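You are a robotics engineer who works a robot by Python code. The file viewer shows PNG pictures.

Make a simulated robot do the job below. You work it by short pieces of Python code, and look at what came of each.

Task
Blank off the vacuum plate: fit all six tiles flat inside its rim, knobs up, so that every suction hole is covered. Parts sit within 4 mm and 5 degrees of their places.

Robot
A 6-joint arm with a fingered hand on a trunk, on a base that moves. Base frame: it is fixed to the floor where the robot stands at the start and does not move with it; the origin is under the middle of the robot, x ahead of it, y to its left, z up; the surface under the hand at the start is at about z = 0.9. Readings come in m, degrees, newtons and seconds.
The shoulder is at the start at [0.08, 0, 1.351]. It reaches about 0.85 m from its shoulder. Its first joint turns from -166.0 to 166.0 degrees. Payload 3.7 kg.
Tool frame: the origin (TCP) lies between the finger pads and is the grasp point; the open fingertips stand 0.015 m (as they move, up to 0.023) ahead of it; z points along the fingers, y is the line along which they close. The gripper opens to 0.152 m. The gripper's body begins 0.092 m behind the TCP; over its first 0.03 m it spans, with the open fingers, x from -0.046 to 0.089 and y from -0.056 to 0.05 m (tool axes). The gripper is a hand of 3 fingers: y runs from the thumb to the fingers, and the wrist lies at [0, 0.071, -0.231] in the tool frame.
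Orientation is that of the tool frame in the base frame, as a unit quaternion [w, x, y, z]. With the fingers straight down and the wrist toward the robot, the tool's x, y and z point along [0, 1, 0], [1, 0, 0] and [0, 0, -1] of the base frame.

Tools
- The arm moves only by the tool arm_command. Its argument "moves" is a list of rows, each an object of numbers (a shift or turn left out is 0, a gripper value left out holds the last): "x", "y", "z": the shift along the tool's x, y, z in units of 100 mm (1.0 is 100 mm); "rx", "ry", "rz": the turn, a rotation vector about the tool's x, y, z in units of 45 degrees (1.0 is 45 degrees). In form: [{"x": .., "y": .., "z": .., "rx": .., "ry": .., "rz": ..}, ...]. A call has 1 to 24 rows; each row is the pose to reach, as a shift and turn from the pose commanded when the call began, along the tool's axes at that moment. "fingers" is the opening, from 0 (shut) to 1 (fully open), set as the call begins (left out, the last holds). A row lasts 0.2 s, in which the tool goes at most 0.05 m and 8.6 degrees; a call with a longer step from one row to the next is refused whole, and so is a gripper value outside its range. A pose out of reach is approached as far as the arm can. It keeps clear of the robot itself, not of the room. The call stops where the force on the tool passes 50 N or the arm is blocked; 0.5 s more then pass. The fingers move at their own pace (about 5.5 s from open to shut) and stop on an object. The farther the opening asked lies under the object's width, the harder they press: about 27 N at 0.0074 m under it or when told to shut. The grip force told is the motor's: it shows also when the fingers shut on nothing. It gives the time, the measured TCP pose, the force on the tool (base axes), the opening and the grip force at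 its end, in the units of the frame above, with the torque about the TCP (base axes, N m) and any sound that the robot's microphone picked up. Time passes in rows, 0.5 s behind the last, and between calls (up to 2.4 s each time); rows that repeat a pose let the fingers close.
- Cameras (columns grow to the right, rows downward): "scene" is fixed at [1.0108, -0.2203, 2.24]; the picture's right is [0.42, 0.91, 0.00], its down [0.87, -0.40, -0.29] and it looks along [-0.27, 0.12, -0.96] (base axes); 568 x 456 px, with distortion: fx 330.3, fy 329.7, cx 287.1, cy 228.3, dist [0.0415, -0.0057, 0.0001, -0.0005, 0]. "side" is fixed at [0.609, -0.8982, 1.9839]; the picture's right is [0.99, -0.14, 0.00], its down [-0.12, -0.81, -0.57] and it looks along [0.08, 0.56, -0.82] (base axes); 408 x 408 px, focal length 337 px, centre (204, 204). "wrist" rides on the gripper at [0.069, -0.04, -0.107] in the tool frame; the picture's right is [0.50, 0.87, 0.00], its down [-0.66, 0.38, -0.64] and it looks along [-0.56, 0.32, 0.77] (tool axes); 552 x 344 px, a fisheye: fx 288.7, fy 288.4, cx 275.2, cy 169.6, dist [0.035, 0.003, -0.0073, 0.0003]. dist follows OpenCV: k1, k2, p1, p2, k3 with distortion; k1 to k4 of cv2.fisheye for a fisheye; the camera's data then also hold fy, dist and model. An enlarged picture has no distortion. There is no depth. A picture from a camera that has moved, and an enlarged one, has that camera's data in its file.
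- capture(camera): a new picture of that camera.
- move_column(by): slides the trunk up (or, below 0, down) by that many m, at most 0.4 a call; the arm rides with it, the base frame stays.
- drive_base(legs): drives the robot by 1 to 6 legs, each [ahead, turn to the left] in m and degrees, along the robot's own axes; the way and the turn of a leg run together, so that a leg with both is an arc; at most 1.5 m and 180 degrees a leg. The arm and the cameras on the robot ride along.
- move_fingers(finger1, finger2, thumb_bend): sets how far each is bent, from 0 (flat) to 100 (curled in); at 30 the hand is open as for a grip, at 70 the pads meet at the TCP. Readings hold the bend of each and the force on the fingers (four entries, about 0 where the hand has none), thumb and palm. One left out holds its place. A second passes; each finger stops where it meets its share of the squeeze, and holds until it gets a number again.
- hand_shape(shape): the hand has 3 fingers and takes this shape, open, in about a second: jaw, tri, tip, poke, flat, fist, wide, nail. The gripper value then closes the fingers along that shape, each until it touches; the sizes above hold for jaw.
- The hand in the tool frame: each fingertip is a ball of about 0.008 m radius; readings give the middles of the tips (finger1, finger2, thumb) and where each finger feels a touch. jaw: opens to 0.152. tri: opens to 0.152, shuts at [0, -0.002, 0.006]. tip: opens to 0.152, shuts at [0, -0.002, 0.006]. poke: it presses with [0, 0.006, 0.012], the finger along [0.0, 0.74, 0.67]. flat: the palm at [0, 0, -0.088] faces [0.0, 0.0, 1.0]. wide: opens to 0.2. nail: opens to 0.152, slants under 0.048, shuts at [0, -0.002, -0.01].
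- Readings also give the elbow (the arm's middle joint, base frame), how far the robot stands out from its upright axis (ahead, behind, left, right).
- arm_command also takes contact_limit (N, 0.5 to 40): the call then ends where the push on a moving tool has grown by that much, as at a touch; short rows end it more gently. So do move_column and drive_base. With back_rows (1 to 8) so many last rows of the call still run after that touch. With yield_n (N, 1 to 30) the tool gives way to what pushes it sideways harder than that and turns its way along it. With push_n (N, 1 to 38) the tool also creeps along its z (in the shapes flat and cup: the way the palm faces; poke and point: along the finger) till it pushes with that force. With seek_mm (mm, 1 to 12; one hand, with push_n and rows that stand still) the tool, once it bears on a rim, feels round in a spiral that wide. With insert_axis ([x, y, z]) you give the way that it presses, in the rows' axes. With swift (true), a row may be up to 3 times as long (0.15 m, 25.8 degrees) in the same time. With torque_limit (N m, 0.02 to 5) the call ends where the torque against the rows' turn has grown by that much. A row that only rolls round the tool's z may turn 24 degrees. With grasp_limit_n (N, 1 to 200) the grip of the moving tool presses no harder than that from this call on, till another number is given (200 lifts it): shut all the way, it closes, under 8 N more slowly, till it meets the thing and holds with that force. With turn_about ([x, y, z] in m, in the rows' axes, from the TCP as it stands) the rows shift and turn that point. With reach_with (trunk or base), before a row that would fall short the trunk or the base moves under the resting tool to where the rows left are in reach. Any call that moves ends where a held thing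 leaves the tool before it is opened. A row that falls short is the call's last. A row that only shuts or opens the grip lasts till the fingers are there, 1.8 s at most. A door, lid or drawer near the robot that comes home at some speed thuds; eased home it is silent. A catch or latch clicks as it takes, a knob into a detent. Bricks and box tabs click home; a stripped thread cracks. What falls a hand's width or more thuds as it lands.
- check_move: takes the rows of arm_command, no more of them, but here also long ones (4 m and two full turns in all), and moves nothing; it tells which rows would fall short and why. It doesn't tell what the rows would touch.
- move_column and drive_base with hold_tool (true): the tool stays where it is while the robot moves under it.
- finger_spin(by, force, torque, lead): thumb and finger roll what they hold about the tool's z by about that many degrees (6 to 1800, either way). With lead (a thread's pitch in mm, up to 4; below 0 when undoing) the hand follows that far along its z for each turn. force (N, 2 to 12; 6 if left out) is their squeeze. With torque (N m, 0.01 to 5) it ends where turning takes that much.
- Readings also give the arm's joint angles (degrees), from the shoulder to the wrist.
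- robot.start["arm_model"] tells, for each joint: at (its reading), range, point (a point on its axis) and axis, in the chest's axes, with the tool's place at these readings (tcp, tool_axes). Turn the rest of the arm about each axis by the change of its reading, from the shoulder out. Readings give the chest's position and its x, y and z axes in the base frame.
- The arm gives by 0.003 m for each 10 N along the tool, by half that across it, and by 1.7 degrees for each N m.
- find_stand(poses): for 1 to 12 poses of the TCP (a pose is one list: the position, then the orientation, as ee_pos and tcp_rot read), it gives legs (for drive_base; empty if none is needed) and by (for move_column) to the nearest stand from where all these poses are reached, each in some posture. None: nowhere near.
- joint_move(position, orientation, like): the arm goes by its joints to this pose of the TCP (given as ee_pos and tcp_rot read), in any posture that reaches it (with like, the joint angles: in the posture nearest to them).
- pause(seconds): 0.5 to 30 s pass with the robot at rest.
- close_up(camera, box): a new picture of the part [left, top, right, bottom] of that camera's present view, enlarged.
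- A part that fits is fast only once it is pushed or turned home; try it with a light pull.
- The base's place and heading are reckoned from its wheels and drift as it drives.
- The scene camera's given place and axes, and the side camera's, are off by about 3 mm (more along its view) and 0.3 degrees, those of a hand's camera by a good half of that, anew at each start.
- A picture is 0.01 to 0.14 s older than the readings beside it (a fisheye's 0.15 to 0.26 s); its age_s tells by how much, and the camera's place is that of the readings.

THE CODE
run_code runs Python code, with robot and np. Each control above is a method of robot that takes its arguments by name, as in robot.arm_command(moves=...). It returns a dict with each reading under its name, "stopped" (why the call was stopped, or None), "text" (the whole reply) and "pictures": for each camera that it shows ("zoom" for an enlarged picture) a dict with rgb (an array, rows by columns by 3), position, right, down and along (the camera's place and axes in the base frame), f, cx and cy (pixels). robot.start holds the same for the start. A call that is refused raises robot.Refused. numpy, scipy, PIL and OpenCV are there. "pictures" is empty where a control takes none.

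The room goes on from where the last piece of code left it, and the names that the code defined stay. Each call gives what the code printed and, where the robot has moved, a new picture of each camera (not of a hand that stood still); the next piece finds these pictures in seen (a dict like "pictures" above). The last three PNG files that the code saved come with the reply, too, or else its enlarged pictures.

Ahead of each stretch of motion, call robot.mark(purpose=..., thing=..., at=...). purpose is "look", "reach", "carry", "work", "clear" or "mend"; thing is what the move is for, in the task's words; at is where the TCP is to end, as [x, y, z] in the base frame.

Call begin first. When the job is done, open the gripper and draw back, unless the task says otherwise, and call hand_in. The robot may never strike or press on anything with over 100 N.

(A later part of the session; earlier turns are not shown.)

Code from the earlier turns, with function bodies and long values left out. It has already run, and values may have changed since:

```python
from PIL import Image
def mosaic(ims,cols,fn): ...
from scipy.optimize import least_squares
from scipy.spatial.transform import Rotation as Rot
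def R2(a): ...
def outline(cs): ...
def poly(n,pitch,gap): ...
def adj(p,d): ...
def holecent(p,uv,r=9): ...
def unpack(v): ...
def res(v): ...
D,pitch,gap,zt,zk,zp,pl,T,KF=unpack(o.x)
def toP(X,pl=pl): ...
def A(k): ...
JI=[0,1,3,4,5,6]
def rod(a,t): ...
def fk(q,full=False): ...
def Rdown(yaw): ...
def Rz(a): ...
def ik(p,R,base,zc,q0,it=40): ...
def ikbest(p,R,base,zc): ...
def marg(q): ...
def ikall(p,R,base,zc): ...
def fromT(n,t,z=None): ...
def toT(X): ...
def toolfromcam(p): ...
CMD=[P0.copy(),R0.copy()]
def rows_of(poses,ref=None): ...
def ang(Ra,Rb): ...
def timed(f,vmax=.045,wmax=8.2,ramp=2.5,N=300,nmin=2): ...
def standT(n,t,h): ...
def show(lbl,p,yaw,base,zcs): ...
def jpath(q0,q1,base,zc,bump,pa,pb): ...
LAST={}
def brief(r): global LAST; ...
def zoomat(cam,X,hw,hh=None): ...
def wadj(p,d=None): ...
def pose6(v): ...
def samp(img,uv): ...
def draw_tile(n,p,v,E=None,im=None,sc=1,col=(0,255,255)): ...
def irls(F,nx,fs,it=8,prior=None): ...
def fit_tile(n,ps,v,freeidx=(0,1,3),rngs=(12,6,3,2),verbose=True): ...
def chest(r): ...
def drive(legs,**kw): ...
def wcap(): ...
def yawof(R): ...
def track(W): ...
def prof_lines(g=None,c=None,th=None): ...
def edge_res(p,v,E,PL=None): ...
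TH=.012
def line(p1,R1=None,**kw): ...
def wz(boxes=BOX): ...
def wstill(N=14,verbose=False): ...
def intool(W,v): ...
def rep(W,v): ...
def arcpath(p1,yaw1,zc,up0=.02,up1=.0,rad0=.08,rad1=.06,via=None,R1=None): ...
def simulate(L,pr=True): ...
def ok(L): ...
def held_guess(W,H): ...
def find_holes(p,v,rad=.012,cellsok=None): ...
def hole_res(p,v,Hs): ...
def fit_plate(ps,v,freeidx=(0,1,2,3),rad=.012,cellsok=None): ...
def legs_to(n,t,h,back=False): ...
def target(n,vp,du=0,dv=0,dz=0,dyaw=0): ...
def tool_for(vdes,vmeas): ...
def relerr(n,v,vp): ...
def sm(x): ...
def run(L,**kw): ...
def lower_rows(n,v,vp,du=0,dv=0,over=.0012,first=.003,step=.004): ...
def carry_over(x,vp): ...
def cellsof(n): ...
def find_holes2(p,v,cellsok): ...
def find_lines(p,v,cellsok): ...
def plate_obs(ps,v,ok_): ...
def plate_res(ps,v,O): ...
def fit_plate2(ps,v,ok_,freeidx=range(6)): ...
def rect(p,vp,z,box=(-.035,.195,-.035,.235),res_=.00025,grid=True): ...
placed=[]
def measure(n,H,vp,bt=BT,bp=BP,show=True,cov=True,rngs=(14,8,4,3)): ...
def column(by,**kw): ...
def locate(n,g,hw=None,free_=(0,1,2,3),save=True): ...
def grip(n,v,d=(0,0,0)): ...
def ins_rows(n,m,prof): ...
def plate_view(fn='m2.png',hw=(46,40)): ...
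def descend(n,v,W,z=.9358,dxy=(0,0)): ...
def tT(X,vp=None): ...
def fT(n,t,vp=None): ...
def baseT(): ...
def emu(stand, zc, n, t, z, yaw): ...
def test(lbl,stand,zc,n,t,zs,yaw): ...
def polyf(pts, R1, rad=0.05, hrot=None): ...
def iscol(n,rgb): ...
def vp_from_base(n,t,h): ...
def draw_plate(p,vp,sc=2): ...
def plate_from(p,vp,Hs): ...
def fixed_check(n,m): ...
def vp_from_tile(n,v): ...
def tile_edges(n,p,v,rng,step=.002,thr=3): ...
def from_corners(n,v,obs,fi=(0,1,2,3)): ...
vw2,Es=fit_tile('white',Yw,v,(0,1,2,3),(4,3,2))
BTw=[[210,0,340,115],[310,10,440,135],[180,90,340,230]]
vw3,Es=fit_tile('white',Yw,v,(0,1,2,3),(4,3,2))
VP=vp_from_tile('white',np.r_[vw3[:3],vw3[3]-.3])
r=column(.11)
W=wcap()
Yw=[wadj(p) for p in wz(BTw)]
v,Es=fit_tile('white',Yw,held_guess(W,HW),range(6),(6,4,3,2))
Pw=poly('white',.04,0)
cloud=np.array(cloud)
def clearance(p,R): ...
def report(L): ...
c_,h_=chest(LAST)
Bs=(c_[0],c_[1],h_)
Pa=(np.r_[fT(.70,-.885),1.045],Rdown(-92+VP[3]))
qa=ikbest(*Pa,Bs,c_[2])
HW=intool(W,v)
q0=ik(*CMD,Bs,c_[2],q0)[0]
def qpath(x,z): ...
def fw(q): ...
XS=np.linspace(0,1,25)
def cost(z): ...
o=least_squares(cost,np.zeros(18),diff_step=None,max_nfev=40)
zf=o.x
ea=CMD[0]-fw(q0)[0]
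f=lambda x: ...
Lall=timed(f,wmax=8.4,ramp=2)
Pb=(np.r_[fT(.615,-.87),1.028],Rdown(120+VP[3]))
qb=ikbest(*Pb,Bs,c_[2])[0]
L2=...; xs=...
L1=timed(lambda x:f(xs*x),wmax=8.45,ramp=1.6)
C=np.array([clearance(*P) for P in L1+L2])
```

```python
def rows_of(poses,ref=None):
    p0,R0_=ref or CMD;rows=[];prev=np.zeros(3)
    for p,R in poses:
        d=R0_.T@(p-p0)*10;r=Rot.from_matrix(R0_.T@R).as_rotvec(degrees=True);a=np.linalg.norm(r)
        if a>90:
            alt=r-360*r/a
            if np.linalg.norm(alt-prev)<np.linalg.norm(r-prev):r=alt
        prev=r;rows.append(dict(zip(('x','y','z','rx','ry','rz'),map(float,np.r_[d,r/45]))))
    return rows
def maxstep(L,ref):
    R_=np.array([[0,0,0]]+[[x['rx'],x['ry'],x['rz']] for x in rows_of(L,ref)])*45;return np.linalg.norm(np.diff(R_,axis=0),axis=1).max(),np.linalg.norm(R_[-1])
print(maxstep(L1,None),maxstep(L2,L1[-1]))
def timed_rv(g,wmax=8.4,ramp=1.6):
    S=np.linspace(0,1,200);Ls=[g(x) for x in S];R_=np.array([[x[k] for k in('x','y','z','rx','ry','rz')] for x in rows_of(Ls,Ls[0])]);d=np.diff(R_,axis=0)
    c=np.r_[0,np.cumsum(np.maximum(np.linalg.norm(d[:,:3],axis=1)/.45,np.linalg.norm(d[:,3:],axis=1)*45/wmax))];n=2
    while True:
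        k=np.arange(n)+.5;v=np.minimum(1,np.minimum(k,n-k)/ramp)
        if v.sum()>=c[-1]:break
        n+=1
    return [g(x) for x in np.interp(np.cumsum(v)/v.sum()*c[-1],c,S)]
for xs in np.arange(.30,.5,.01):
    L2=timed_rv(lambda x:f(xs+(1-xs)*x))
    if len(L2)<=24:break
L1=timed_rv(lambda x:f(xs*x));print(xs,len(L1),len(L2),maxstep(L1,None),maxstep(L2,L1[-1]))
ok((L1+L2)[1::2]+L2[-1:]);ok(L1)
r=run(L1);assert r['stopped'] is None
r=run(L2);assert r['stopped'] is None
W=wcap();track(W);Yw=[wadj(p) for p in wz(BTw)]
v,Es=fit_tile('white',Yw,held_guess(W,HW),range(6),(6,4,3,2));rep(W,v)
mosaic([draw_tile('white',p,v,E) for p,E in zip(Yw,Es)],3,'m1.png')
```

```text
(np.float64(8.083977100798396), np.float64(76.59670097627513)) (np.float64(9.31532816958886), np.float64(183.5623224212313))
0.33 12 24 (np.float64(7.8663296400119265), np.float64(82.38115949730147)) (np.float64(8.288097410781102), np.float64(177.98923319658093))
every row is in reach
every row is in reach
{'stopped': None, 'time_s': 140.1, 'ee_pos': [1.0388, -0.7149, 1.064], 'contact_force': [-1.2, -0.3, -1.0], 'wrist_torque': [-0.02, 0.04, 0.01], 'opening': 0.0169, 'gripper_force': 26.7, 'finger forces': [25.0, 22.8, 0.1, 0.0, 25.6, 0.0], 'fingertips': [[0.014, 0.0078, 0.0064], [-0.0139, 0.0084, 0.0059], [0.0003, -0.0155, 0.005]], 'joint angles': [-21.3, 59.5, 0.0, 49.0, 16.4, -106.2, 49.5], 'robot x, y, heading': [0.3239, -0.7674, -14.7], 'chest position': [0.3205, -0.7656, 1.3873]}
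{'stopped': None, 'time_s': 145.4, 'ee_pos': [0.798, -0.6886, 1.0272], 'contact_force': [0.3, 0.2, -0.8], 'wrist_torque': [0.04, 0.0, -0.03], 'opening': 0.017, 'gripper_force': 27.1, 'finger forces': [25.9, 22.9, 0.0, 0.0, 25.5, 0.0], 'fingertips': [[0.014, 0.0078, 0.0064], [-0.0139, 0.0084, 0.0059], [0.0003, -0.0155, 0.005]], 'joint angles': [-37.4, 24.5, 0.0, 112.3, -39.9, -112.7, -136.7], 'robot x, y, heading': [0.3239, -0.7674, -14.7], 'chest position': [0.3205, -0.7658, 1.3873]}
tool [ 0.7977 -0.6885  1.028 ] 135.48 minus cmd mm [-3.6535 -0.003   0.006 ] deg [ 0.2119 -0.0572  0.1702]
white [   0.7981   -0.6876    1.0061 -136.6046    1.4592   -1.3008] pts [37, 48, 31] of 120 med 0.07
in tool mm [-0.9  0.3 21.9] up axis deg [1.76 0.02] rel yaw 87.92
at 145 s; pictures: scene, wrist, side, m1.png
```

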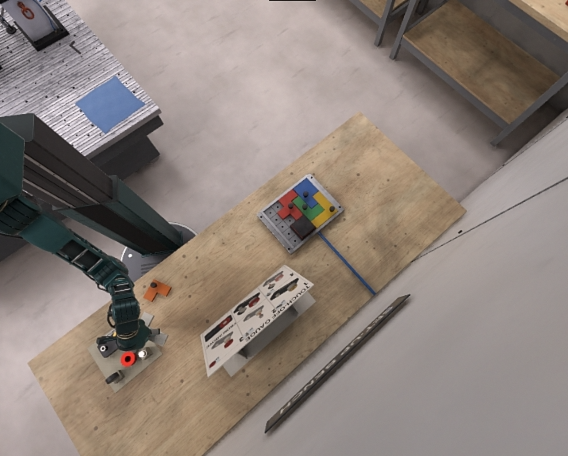

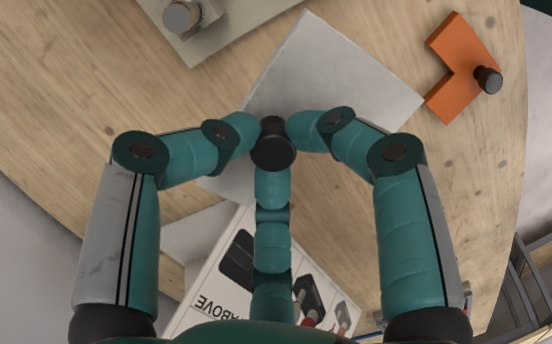

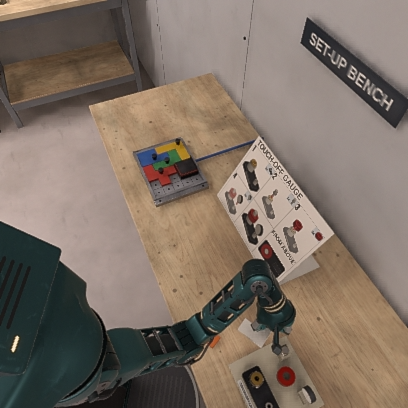

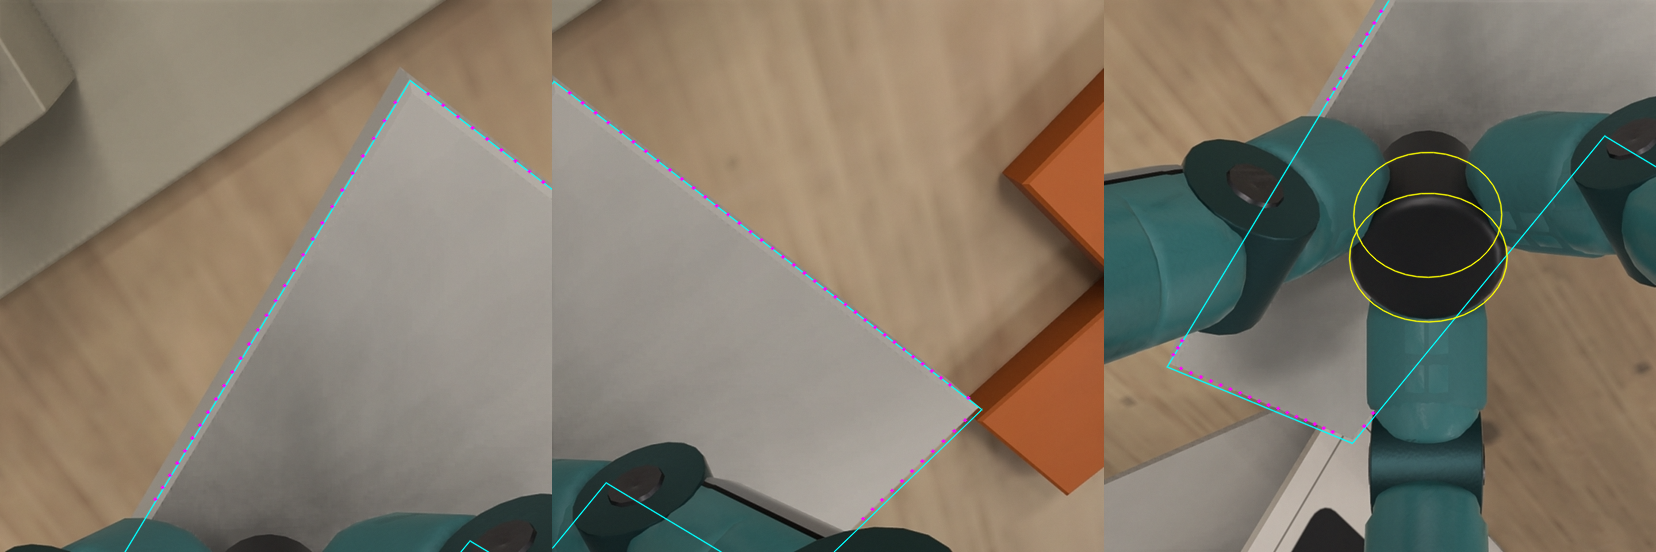

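```python
HW=intool(W,v)
r=drive([[-.07,-60]],hold_tool=True);assert r['stopped'] is None
vo,W=locate('orange',carry_over(T['orange'],VP),free_=(0,1,2,3));CMD[0],CMD[1]=toolfromcam(W)
print(carry_over(T['orange'],VP));VP=vp_from_tile('orange',vo);b=baseT();print(b,tT(CMD[0]),CMD[0][2],yawof(CMD[1])-VP[3])
c_,h_=chest(LAST);dist=(-.23-b[1])
for x in np.linspace(0,dist,6):
    p=CMD[0]-x*Rz(h_)[:,0];print(tT(p),np.round(clearance(p,CMD[1]),3))
cb=c_-dist*Rz(h_)[:,0];print(tT(cb))
for z in(.954,1.02):print([np.round(q) for q in ikbest([*target('white',VP)[:2],z],Rdown(92+VP[3]),(cb[0],cb[1],h_),c_[2])])
```

```text
{'stopped': None, 'time_s': 154.8, 'ee_pos': [0.798, -0.6928, 1.0273], 'contact_force': [0.9, -0.1, -1.1], 'wrist_torque': [-0.04, -0.04, 0.0], 'opening': 0.017, 'gripper_force': 27.4, 'finger forces': [26.2, 22.5, 0.0, 0.0, 25.2, 0.1], 'fingertips': [[0.0134, 0.008, 0.006], [-0.0142, 0.0085, 0.0049], [0.0003, -0.0155, 0.005]], 'joint angles': [-93.7, 39.0, 0.0, 84.2, -35.9, -100.3, -130.5], 'robot x, y, heading': [0.2703, -0.7185, -74.9], 'chest position': [0.2738, -0.7175, 1.3859]}
orange [ 0.6175 -0.6557  0.9128 39.6025  0.      0.    ] pts [129] of 129 med 0.14
in tool mm [100.6 154.7 114. ] up axis deg [0.16 0.04] rel yaw 264.56
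[ 0.6144 -0.6475  0.9126 40.6899  0.      0.    ]
[  0.0972  -0.7565 -89.353 ] [ 0.6115 -0.8622] 1.0264136165572784 120.82829252773882
[ 0.6115 -0.8622] [0.111 0.992 0.674]
[ 0.6103 -0.7569] [0.078 0.992 0.673]
[ 0.6091 -0.6516] [0.079 0.992 0.671]
[ 0.6079 -0.5463] [0.08  0.992 0.67 ]
[ 0.6067 -0.441 ] [0.081 0.992 0.669]
[ 0.6055 -0.3357] [0.083 0.992 0.668]
[ 0.0912 -0.23  ]
[array([-104.,   50.,   45.,  -40., -102.,  -84.])]
[array([-104.,   51.,   57.,  -43., -112.,  -93.])]
at 155 s; pictures: scene, wrist, side, m1.png
```

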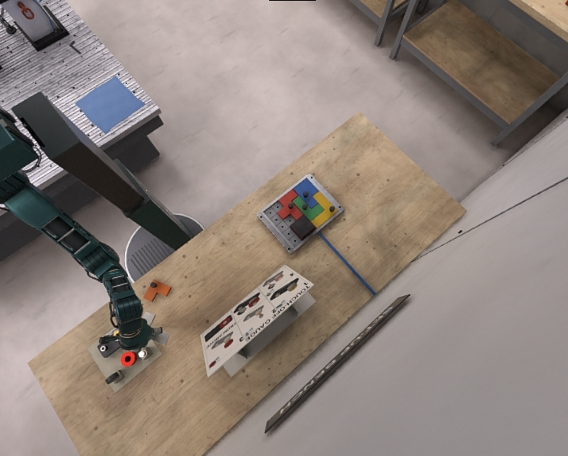

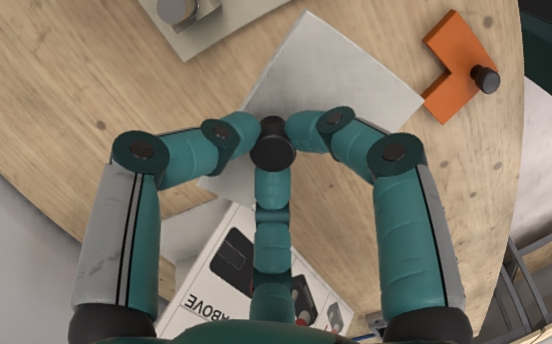

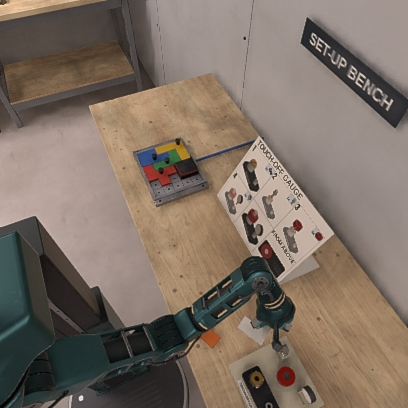

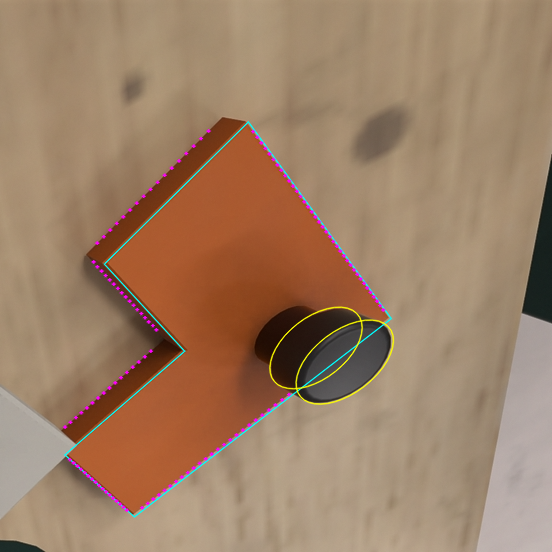

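```python
r=drive([[-.52,0]]);assert r['stopped'] is None
W=wcap();track(W);print(baseT())
Image.fromarray(draw_plate(wadj(W),VP)).save('m1.png')
```

```text
{'stopped': None, 'time_s': 158.5, 'ee_pos': [0.6677, -0.186, 1.0259], 'contact_force': [-0.6, 0.2, -1.1], 'wrist_torque': [-0.01, 0.01, 0.01], 'opening': 0.017, 'gripper_force': 26.8, 'finger forces': [26.0, 22.4, 0.0, 0.0, 25.1, 0.0], 'fingertips': [[0.0134, 0.008, 0.006], [-0.0142, 0.0085, 0.0049], [0.0003, -0.0155, 0.005]], 'joint angles': [-93.7, 39.0, 0.0, 84.2, -35.9, -100.3, -130.5], 'robot x, y, heading': [0.1412, -0.206, -75.4], 'chest position': [0.1411, -0.2055, 1.3861]}
tool [ 0.6678 -0.1851  1.0267] 134.63 minus cmd mm [2.0285 0.6783 0.0829] deg [ 0.0562 -0.0211  0.0321]
[  0.0943  -0.2276 -89.8033]
at 158 s; pictures: scene, wrist, side, m1.png
```

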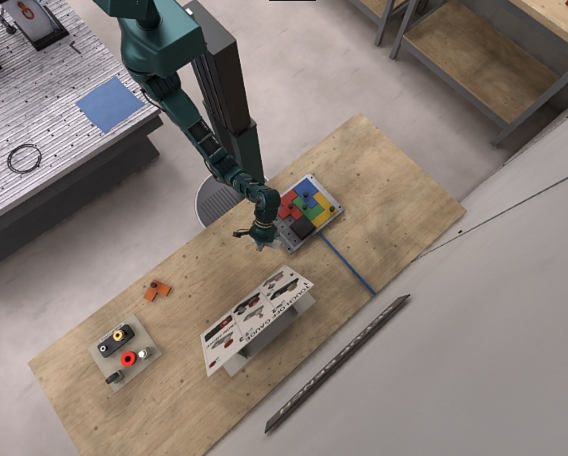

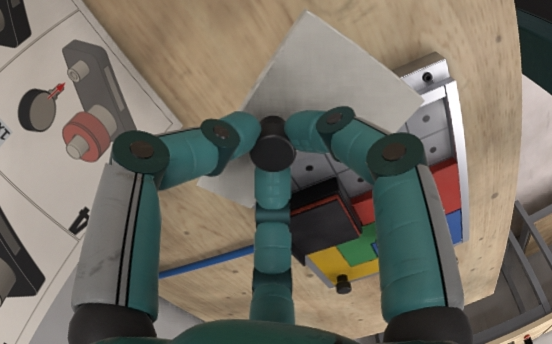

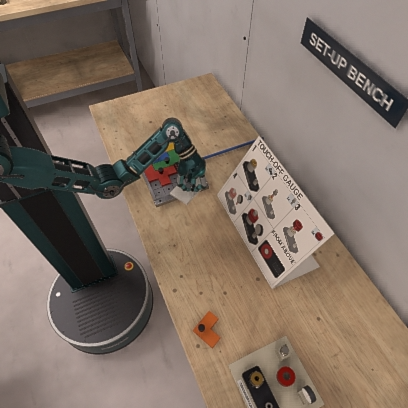

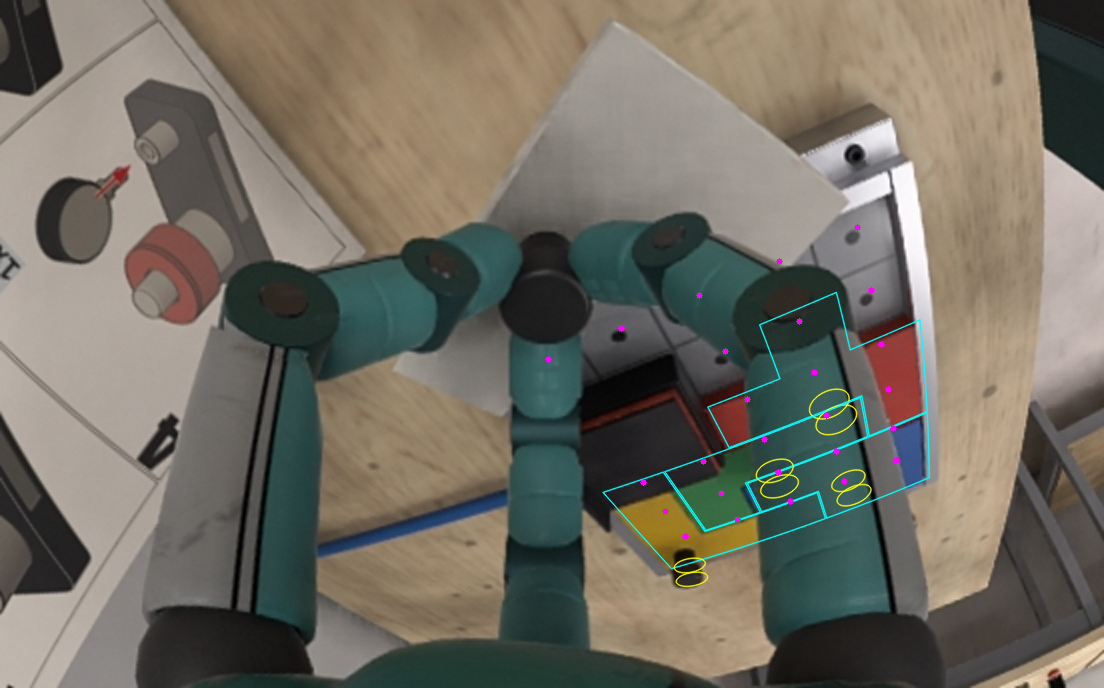

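```python
VP=plate_from(wadj(W),VP,[((0,0),(426,118)),((0,1),(433,149.5)),((3,0),(309.5,168)),((2,1),(360.5,179))])
m=measure('white',HW,VP,BTw,[[385,80,475,190],[280,130,390,220]],cov=False,rngs=(5,3,2),show=False)
VP=m['vp'].copy();assert np.abs(VP[4:]).max()<.8 and abs(VP[2]-.921)<.004
pg,Rg=tool_for(target('white',VP,-.004,-.005,.017),m['v'])
p0=CMD[0].copy();Ra=CMD[1].copy();rv=Rot.from_matrix(Rg@Ra.T).as_rotvec()
hs=[.05,.2,.42,.65,.85,.96,1,1];hr=[.07,.27,.53,.8,.97,1,1,1];zs=[.02,.08,.2,.35,.52,.72,.92,1]
L=[(np.r_[p0[:2]+(pg-p0)[:2]*h,p0[2]+(pg-p0)[2]*z],Rot.from_rotvec(rv*a).as_matrix()@Ra) for h,a,z in zip(hs,hr,zs)];L+=L[-1:]*3;simulate(L);ok(L)
r=run(L)
m=measure('white',m['H'],VP,BTw,[[380,20,552,200],[280,130,400,260]],cov=False,rngs=(5,3,2))
```

```text
[ 0.5445 -0.1123  0.9212 14.1453  0.      0.    ] 0.3544646594898495
tool [ 0.6678 -0.1851  1.0267] 134.63 minus cmd mm [2.0285 0.6783 0.0829] deg [ 0.0562 -0.0211  0.0321]
white [   0.6682   -0.1841    1.0047 -137.2876    1.3951   -0.8264] pts [25, 50, 23] of 99 med 0.07
in tool mm [-1.   0.4 22. ] up axis deg [ 1.68 -0.34] rel yaw 88.09
plate [ 0.5443 -0.1115  0.9213 14.2153 -0.0624  0.1868] [(2, 9), (1, 9), (0, 0), (1, 8), (1, 7)] med 0.03
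white off its place: u,v,z mm [ -18.01 -100.85   71.67] rot u,v,z deg [ 0.81 -1.6  28.5 ]
[ 0.6653 -0.1809  1.0255] 132.6 [ -94.   39.   83.  -37. -101. -129.] 0.0
[ 0.6638 -0.1662  1.0222] 126.9 [ -96.   41.   79.  -40. -104. -122.] 0.0
[ 0.6616 -0.1446  1.0157] 119.5 [ -99.   44.   73.  -42. -107. -113.] 0.0
[ 0.6593 -0.1221  1.0075] 111.8 [-101.   47.   64.  -43. -109. -102.] 0.1
[ 0.6573 -0.1025  0.9982] 107.0 [-103.   50.   56.  -42. -110.  -94.] 0.0
[ 0.6562 -0.0917  0.9872] 106.1 [-104.   51.   52.  -41. -109.  -90.] 0.0
[ 0.6558 -0.0878  0.9763] 106.1 [-105.   51.   49.  -41. -107.  -88.] 0.0
[ 0.6558 -0.0878  0.9719] 106.1 [-105.   51.   48.  -41. -106.  -87.] 0.1
[ 0.6558 -0.0878  0.9719] 106.1 [-105.   51.   48.  -41. -106.  -87.] 0.1
[ 0.6558 -0.0878  0.9719] 106.1 [-105.   51.   48.  -41. -106.  -87.] 0.1
[ 0.6558 -0.0878  0.9719] 106.1 [-105.   51.   48.  -41. -106.  -87.] 0.1
every row is in reach
{'stopped': None, 'time_s': 161.2, 'ee_pos': [0.6595, -0.0891, 0.9711], 'contact_force': [-0.4, -0.3, -0.7], 'wrist_torque': [-0.04, -0.01, 0.02], 'opening': 0.0168, 'gripper_force': 27.1, 'finger forces': [26.2, 21.7, 0.0, 0.0, 25.0, 0.0], 'fingertips': [[0.0134, 0.008, 0.006], [-0.0142, 0.0085, 0.0049], [0.0003, -0.0155, 0.005]], 'joint angles': [-104.5, 51.2, 0.0, 46.8, -40.8, -105.6, -86.5], 'robot x, y, heading': [0.1412, -0.206, -75.4], 'chest position': [0.1411, -0.2052, 1.3861]}
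mean force: [-0.26, 0.42, -1.03]
tool [ 0.6569 -0.0875  0.9718] 106.1 minus cmd mm [ 1.0926  0.2651 -0.1585] deg [-0.0995 -0.2427 -0.0003]
white [   0.6572   -0.0872    0.9498 -165.6902   -0.0994    0.0484] pts [36, 49, 31] of 120 med 0.07
in tool mm [-1.1  0.4 21.9] up axis deg [ 1.65 -0.46] rel yaw 88.21
plate [ 0.5431 -0.1102  0.922  14.2846 -0.3726  0.2316] [(1, 9), (0, 0), (0, 0), (0, 0), (0, 0)] med 0.0
white off its place: u,v,z mm [-3.83 -5.99 16.44] rot u,v,z deg [ 0.22 -0.24  0.03]
at 161 s; pictures: scene, wrist, side, m1.png
```

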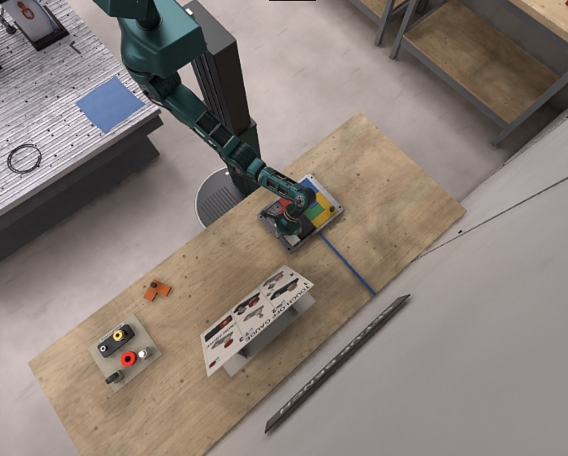

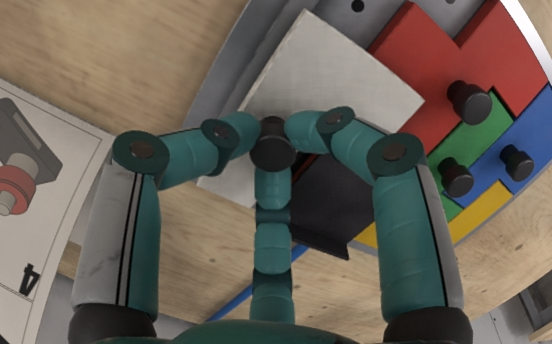

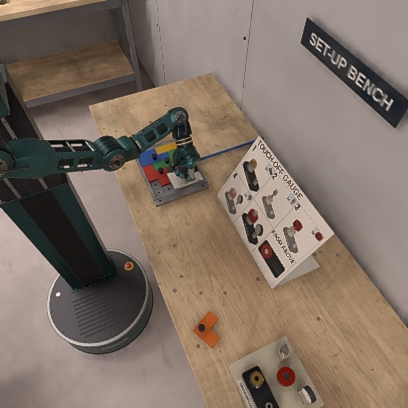

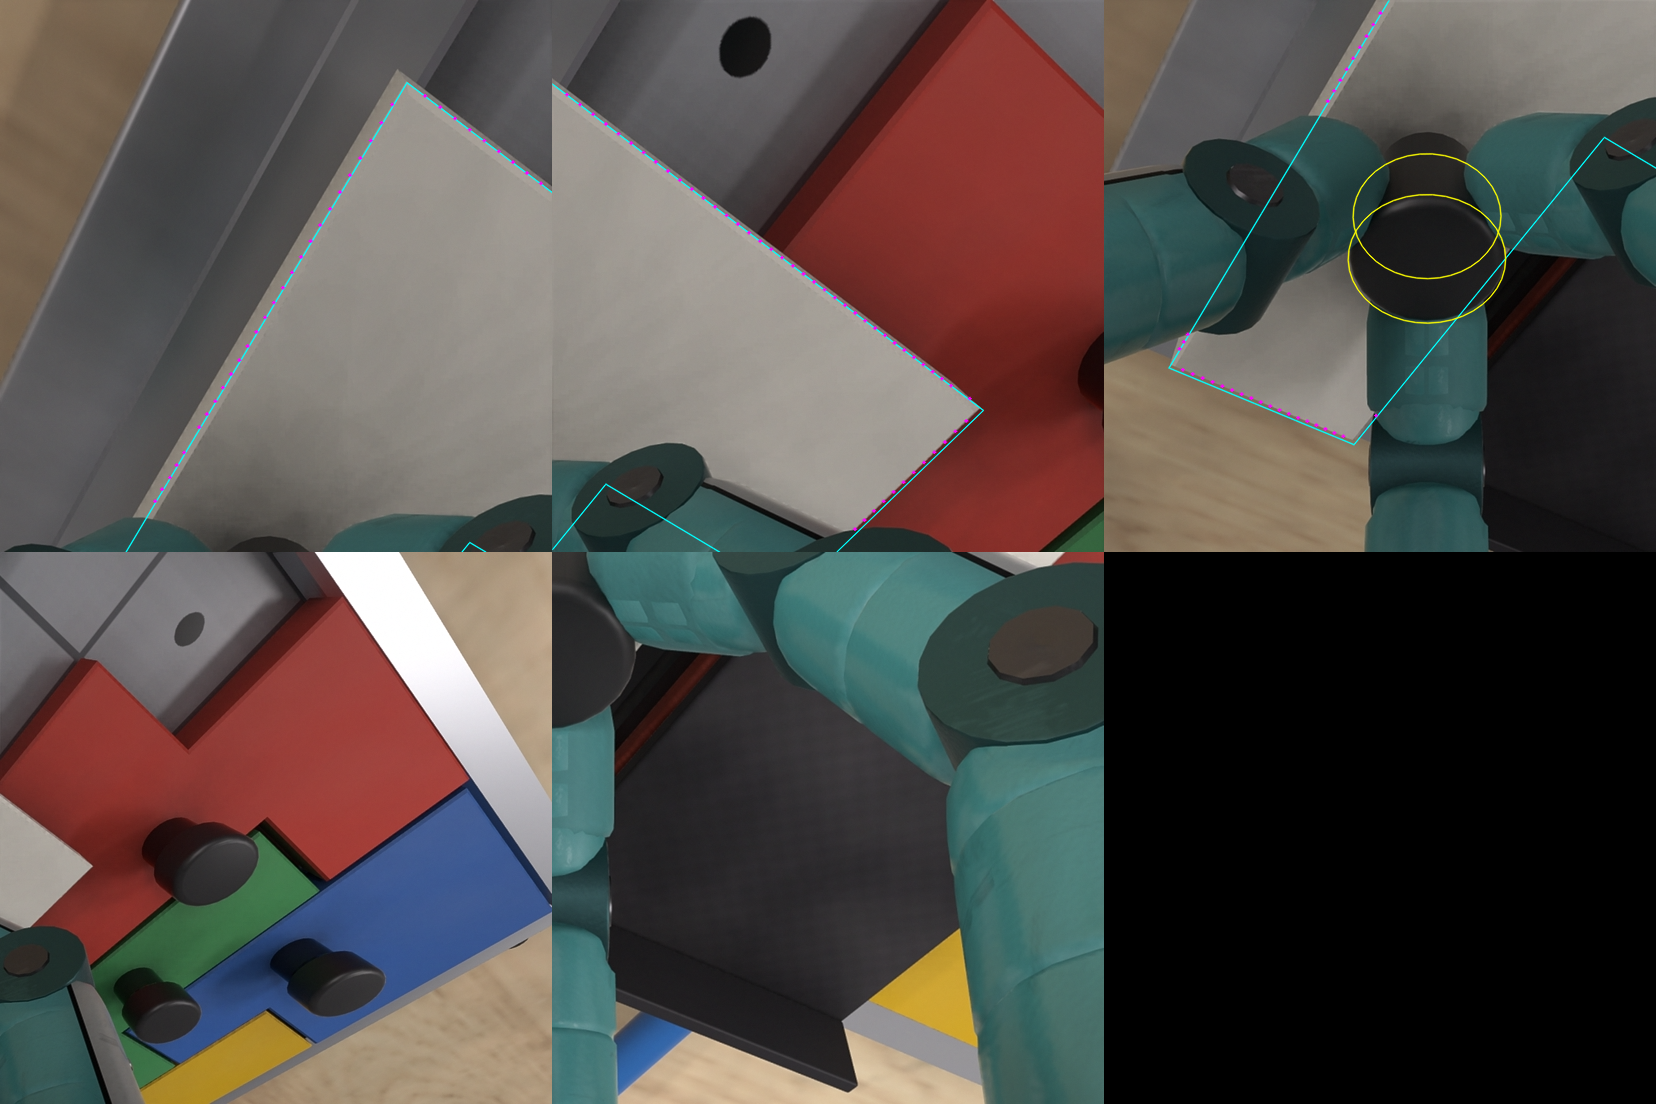

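```python
Ps=[wadj(p) for p in wz([[310,0,480,70],[400,0,552,80],[300,0,552,130]])]+m['Ps']+m['Ys']
ok_=cellsof('orange')
q_,O=fit_plate2(Ps,m['vp'],ok_);relerr('white',m['v'],q_)
q2=q_.copy();q2[4:]=VP[4:];q2,O=fit_plate2(Ps,q2,ok_,(0,1,2,3));relerr('white',m['v'],q2)
vfc=fixed_check('white',m)
mosaic([draw_tile('red',p,target('red',q_,-.0008,-.0006,-.0003)) for p in Ps[:3]]+[rect(Ps[2],q_,0,(-.03,.08,-.035,.075),.0002)],2,'m1.png')
```

```text
plate [ 0.543  -0.1102  0.9219 14.2559 -0.211   0.1542] [(2, 13), (2, 9), (3, 14), (1, 9), (0, 0), (0, 0), (0, 0), (0, 0)] med 0.03
white off its place: u,v,z mm [-3.74 -5.86 16.3 ] rot u,v,z deg [ 0.08 -0.13  0.05]
plate [ 0.543  -0.1102  0.9218 14.2333 -0.0624  0.1868] [(2, 13), (2, 9), (3, 14), (1, 9), (0, 0), (0, 0), (0, 0), (0, 0)] med 0.02
white off its place: u,v,z mm [-3.71 -5.76 16.41] rot u,v,z deg [-0.07 -0.12  0.08]
white [   0.6635   -0.0691    0.9491 -163.7547   -0.0994    0.0484] pts [55, 121] of 191 med 0.26
white off its place: u,v,z mm [-3.77 -6.32 16.74] rot u,v,z deg [-0.08  0.07  0.13]
at 161 s; pictures: fc.png, m1.png
```

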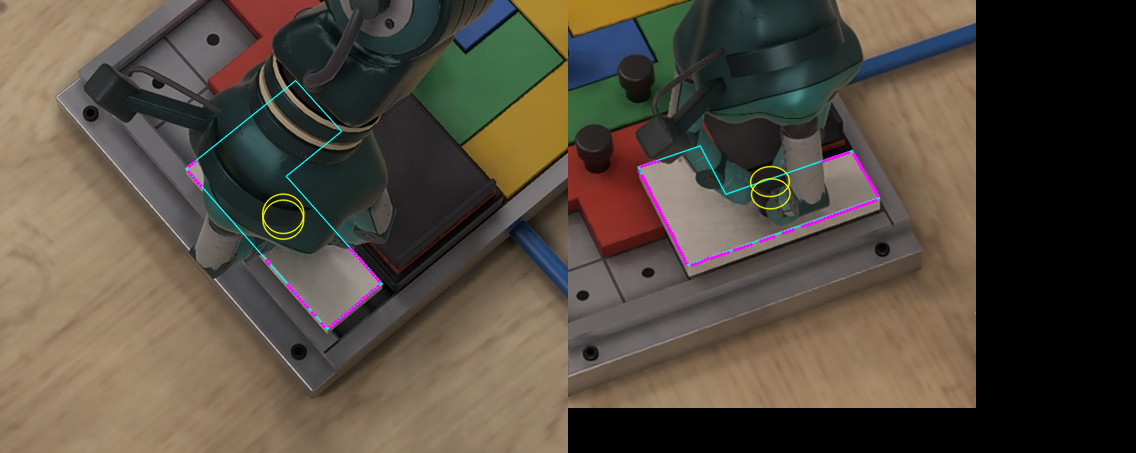

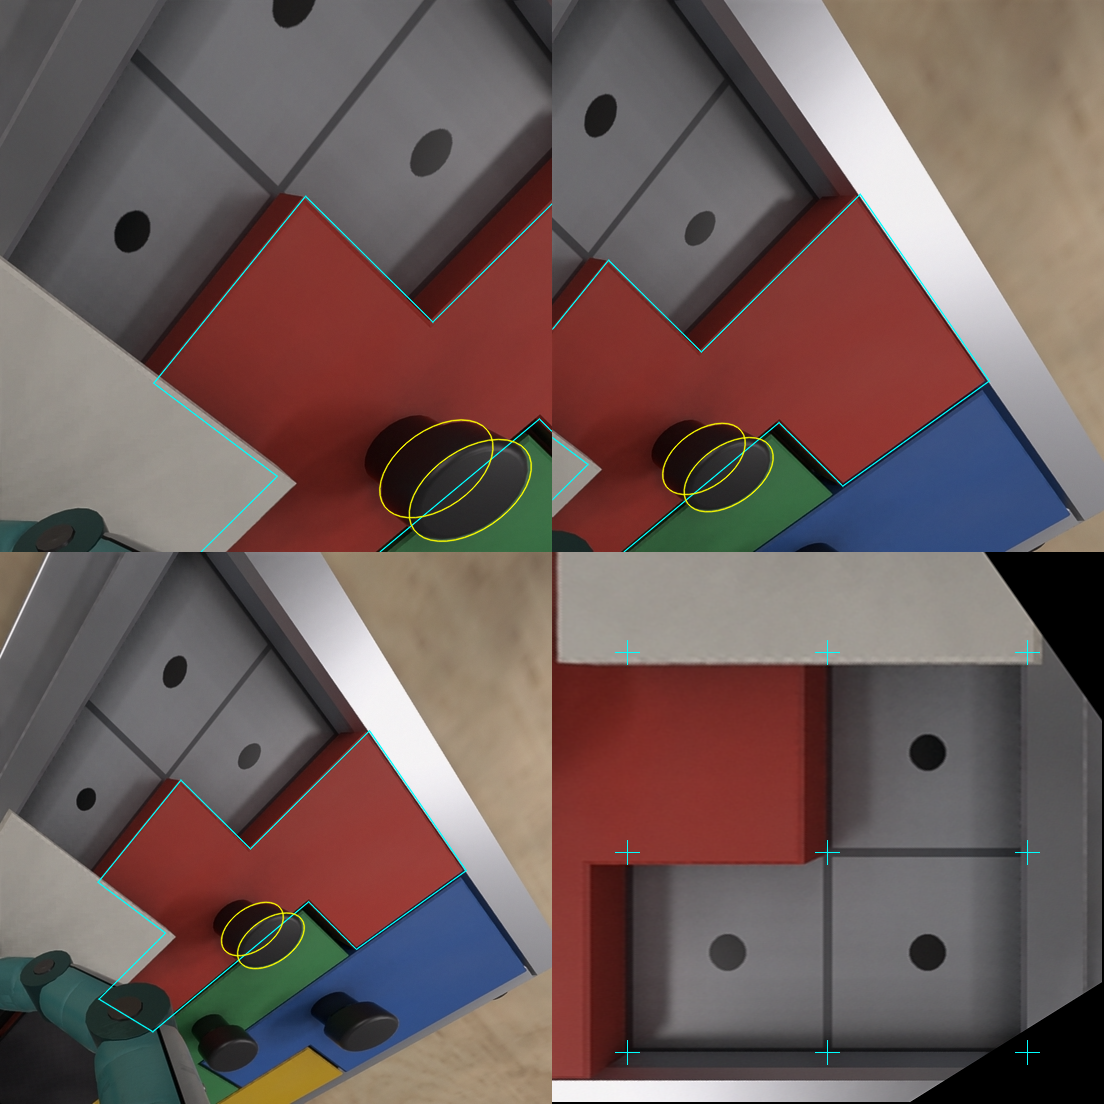

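```python
m['vp']=q_;VP=q_.copy()
L=ins_rows('white',m,[(-1.2,-2.6,15.2),(-.1,-1.1,13),(-.2,-.8,10.2),(-.5,.1,8),(-.4,0,4.5),(.4,-.2,1.8),(1.2,-.3,.6),(1.2,-.3,-1.8)]);L+=L[-1:]*2
r=run(L,contact_limit=6)
m2=measure('white',m['H'],m['vp'],BTw,[[310,0,480,70],[400,0,552,80],[300,0,552,130]],cov=True,rngs=(5,3,2))
vfc=fixed_check('white',m2)
```

```text
{'stopped': None, 'time_s': 163.7, 'ee_pos': [0.6605, -0.0798, 0.9534], 'contact_force': [-1.2, -0.4, 0.4], 'wrist_torque': [0.0, 0.0, 0.0], 'opening': 0.017, 'gripper_force': 27.1, 'finger forces': [26.4, 21.5, 0.1, 0.1, 25.7, 0.0], 'fingertips': [[0.0134, 0.008, 0.006], [-0.0142, 0.0085, 0.0049], [0.0003, -0.0155, 0.005]], 'joint angles': [-105.1, 53.8, 0.0, 37.6, -39.7, -101.0, -81.7], 'robot x, y, heading': [0.1412, -0.206, -75.4], 'chest position': [0.1406, -0.2054, 1.3861]}
mean force: [-0.38, -0.64, 0.67]
tool [ 0.6607 -0.0815  0.9554] 106.07 minus cmd mm [ 1.4556 -0.3197  1.6061] deg [ 0.0242 -0.3746  0.0278]
white [   0.6609   -0.0812    0.9336 -165.6622   -0.1157    0.1792] pts [37, 50, 34] of 123 med 0.07
in tool mm [-1.   0.5 21.8] up axis deg [ 1.49 -0.48] rel yaw 88.26
plate [ 0.5442 -0.1121  0.9224 14.1886 -0.0838  0.0883] [(2, 8), (2, 10), (3, 14), (0, 0), (0, 0), (0, 0)] med 0.09
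white off its place: u,v,z mm [ 0.78  1.33 -0.6 ] rot u,v,z deg [-0.01  0.1   0.15]
white [   0.6659   -0.061     0.9322 -163.705    -0.1157    0.1792] pts [64, 129] of 194 med 0.12
white off its place: u,v,z mm [ 0.79  0.8  -0.13] rot u,v,z deg [-0.06  0.2   0.17]
at 164 s; pictures: scene, wrist, side, m1.png, fc.png
```

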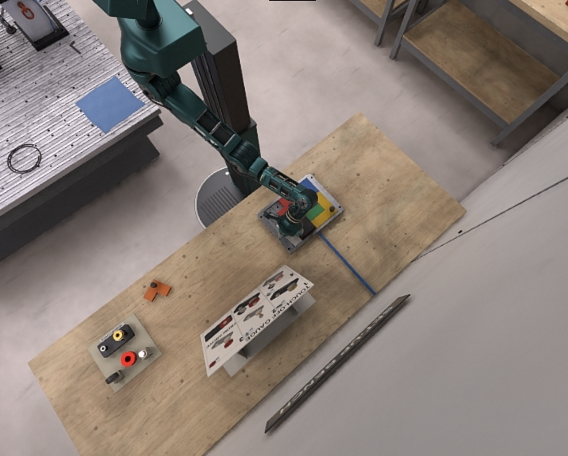

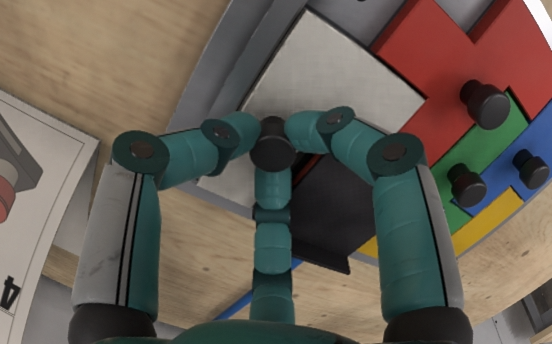

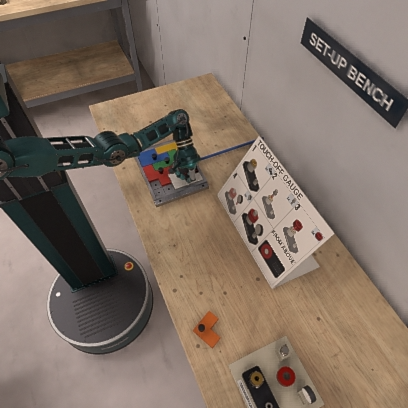

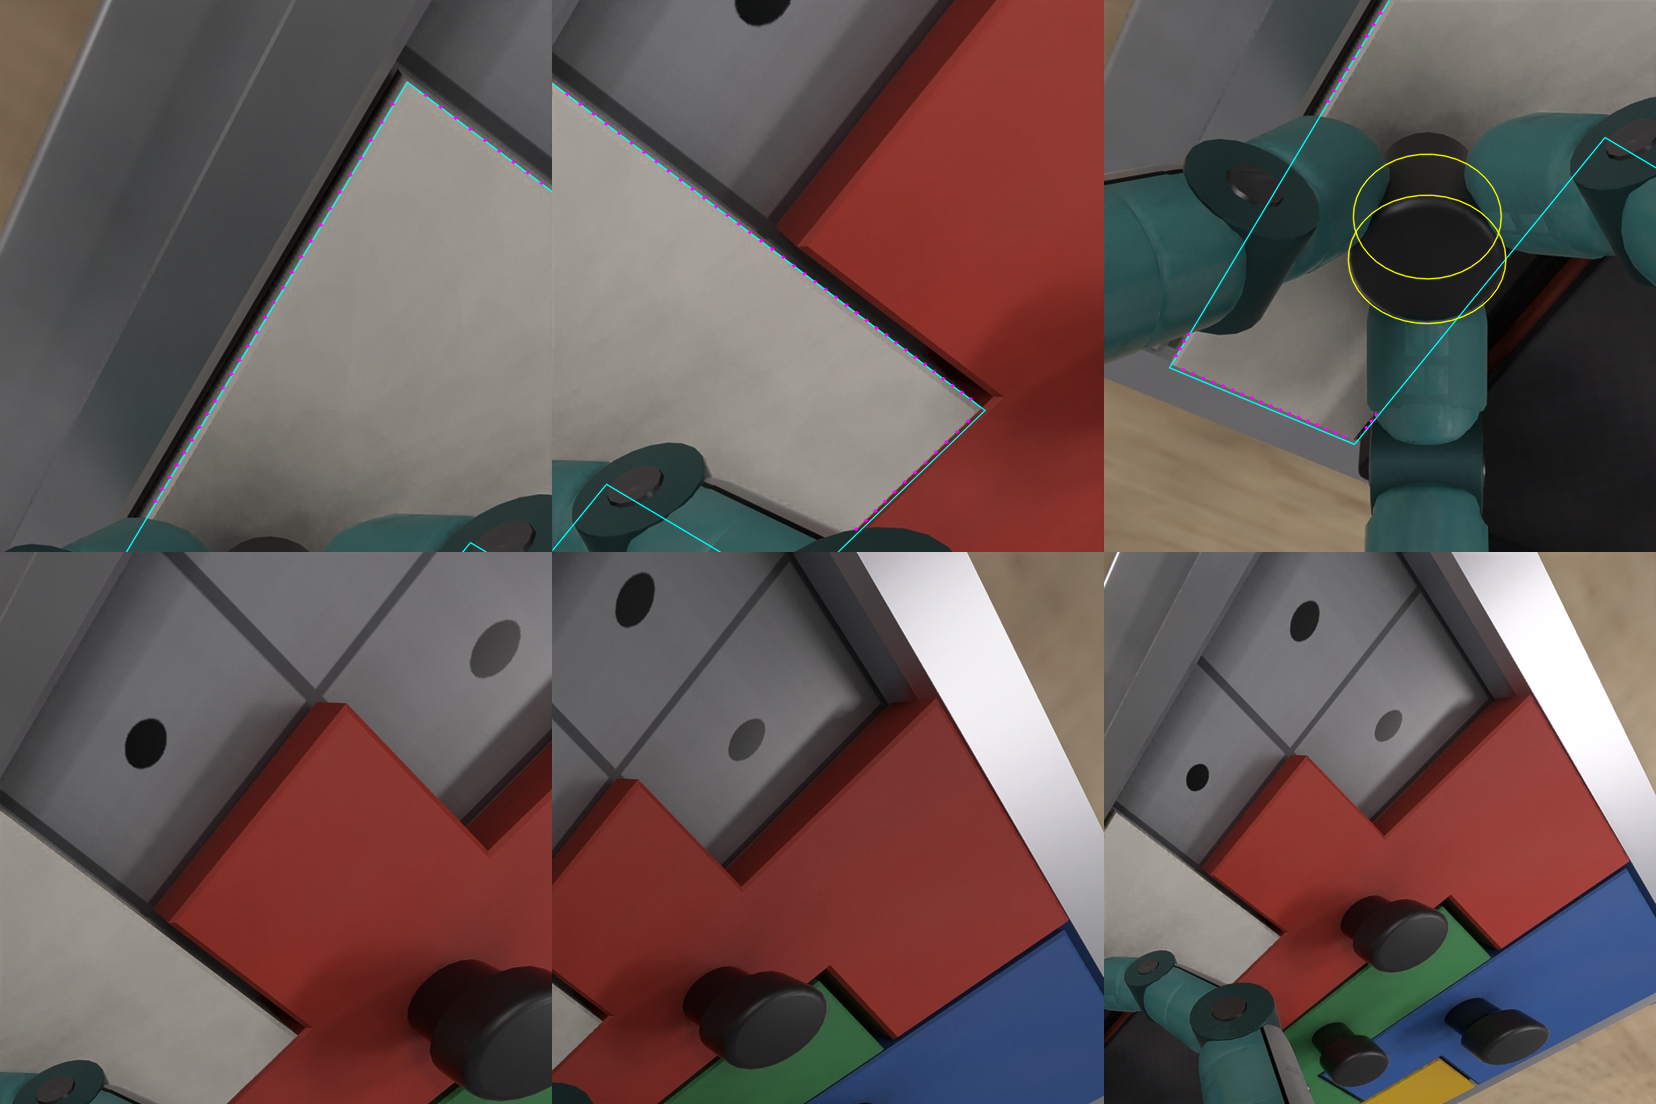

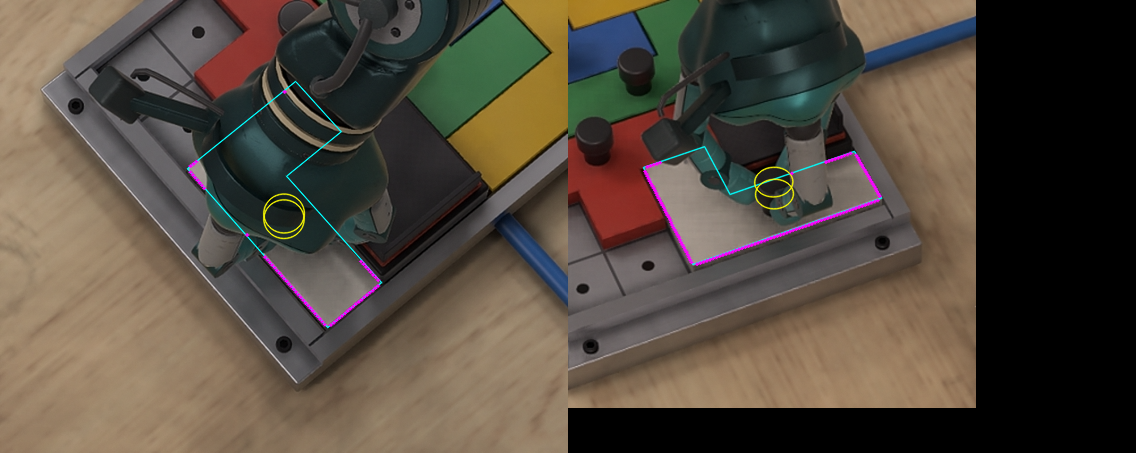

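```python
placed.append('white');VP=np.r_[.5437,-.1112,.9218,14.22,-.1,.12]
vo=carry_over(T['orange'],VP);print(vo)
L=[(CMD[0].copy(),CMD[1].copy())]+timed(arcpath([*vo[:2],.970],71+VP[3],1.0,up0=.025,up1=0,rad0=.06,rad1=.12),vmax=.045);report(L);ok(L)
robot.mark(purpose='reach',thing='orange tile',at=[*map(float,vo[:2]),.936])
r=run(L,fingers=.18)
vo,W=locate('orange',vo);track(W)
a,b=plate_view('pv4.png')
```

```text
[ 0.6187 -0.6497  0.9132 39.6064  0.      0.    ]
[ 0.6243 -0.2399  0.9538] tilt 2 [-105.   54.   38.  -40. -101.  -82.] [0.081 0.917 0.69 ]
[ 0.6243 -0.2399  0.9622] tilt 2 [-105.   53.   40.  -40. -103.  -84.] [0.082 0.926 0.69 ]
[ 0.6235 -0.2425  0.9869] tilt 2 [-105.   53.   47.  -41. -107.  -88.] [0.086 0.95  0.69 ]
[ 0.6112 -0.2797  0.9994] tilt 2 [-101.   48.   60.  -43. -112.  -95.] [0.074 0.963 0.678]
[ 0.598  -0.3196  1.    ] tilt 2 [ -97.   44.   68.  -44. -113. -100.] [0.078 0.964 0.667]
[ 0.5848 -0.3596  1.    ] tilt 2 [ -93.   41.   74.  -44. -113. -104.] [0.087 0.964 0.655]
[ 0.5716 -0.3995  1.    ] tilt 1 [ -88.   39.   78.  -45. -113. -107.] [0.098 0.964 0.643]
[ 0.5583 -0.4395  1.    ] tilt 1 [ -83.   37.   81.  -44. -112. -111.] [0.11  0.964 0.631]
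[ 0.5451 -0.4795  1.    ] tilt 1 [ -78.   37.   83.  -44. -110. -114.] [0.121 0.964 0.619]
[ 0.5319 -0.5194  1.    ] tilt 1 [ -73.   36.   83.  -43. -108. -116.] [0.132 0.964 0.607]
[ 0.5187 -0.5594  1.    ] tilt 1 [ -68.   37.   83.  -41. -106. -118.] [0.144 0.965 0.595]
[ 0.5055 -0.5994  1.    ] tilt 1 [ -63.   38.   81.  -40. -103. -120.] [0.156 0.965 0.583]
[ 0.4923 -0.6393  1.    ] tilt 1 [ -58.   39.   78.  -39. -100. -121.] [0.168 0.965 0.571]
[ 0.4791 -0.6793  0.9999] tilt 0 [ -54.   41.   73.  -37.  -96. -122.] [0.18  0.965 0.559]
[ 0.4659 -0.7192  0.9979] tilt 0 [ -49.   44.   67.  -36.  -92. -122.] [0.192 0.963 0.547]
[ 0.4529 -0.7585  0.9907] tilt 0 [ -45.   48.   58.  -35.  -86. -120.] [0.203 0.956 0.535]
[ 0.4462 -0.7787  0.9779] tilt 0 [ -43.   50.   50.  -35.  -81. -118.] [0.208 0.943 0.529]
[ 0.4455 -0.781   0.97  ] tilt 0 [ -43.   51.   48.  -35.  -79. -117.] [0.207 0.935 0.529]
every row is in reach
{'stopped': None, 'time_s': 168.4, 'ee_pos': [0.6192, -0.6495, 0.9714], 'contact_force': [-0.4, 0.7, -0.1], 'wrist_torque': [0.03, -0.02, 0.04], 'opening': 0.0272, 'gripper_force': 0.0, 'finger forces': [0.1, 0.0, 0.0, 0.0, 0.0, 0.0], 'fingertips': [[0.0188, 0.011, 0.0057], [-0.0192, 0.0116, 0.0059], [0.0001, -0.0214, 0.0068]], 'joint angles': [-43.1, 50.4, 0.0, 48.7, -35.3, -79.8, -117.4], 'robot x, y, heading': [0.1412, -0.206, -75.4], 'chest position': [0.1409, -0.2051, 1.3861]}
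orange [ 0.6198 -0.6475  0.9114 39.6251  0.      0.    ] pts [91] of 92 med 0.11
in tool mm [-0.4  1.6 60.5] up axis deg [-0.01  0.01] rel yaw 314.42
tool [ 0.6193 -0.6491  0.9719] 85.21 minus cmd mm [0.5491 0.5657 1.9034] deg [ 0.0126 -0.0109 -0.0149]
at 168 s; pictures: scene, wrist, side, m1.png, pv4.png
```

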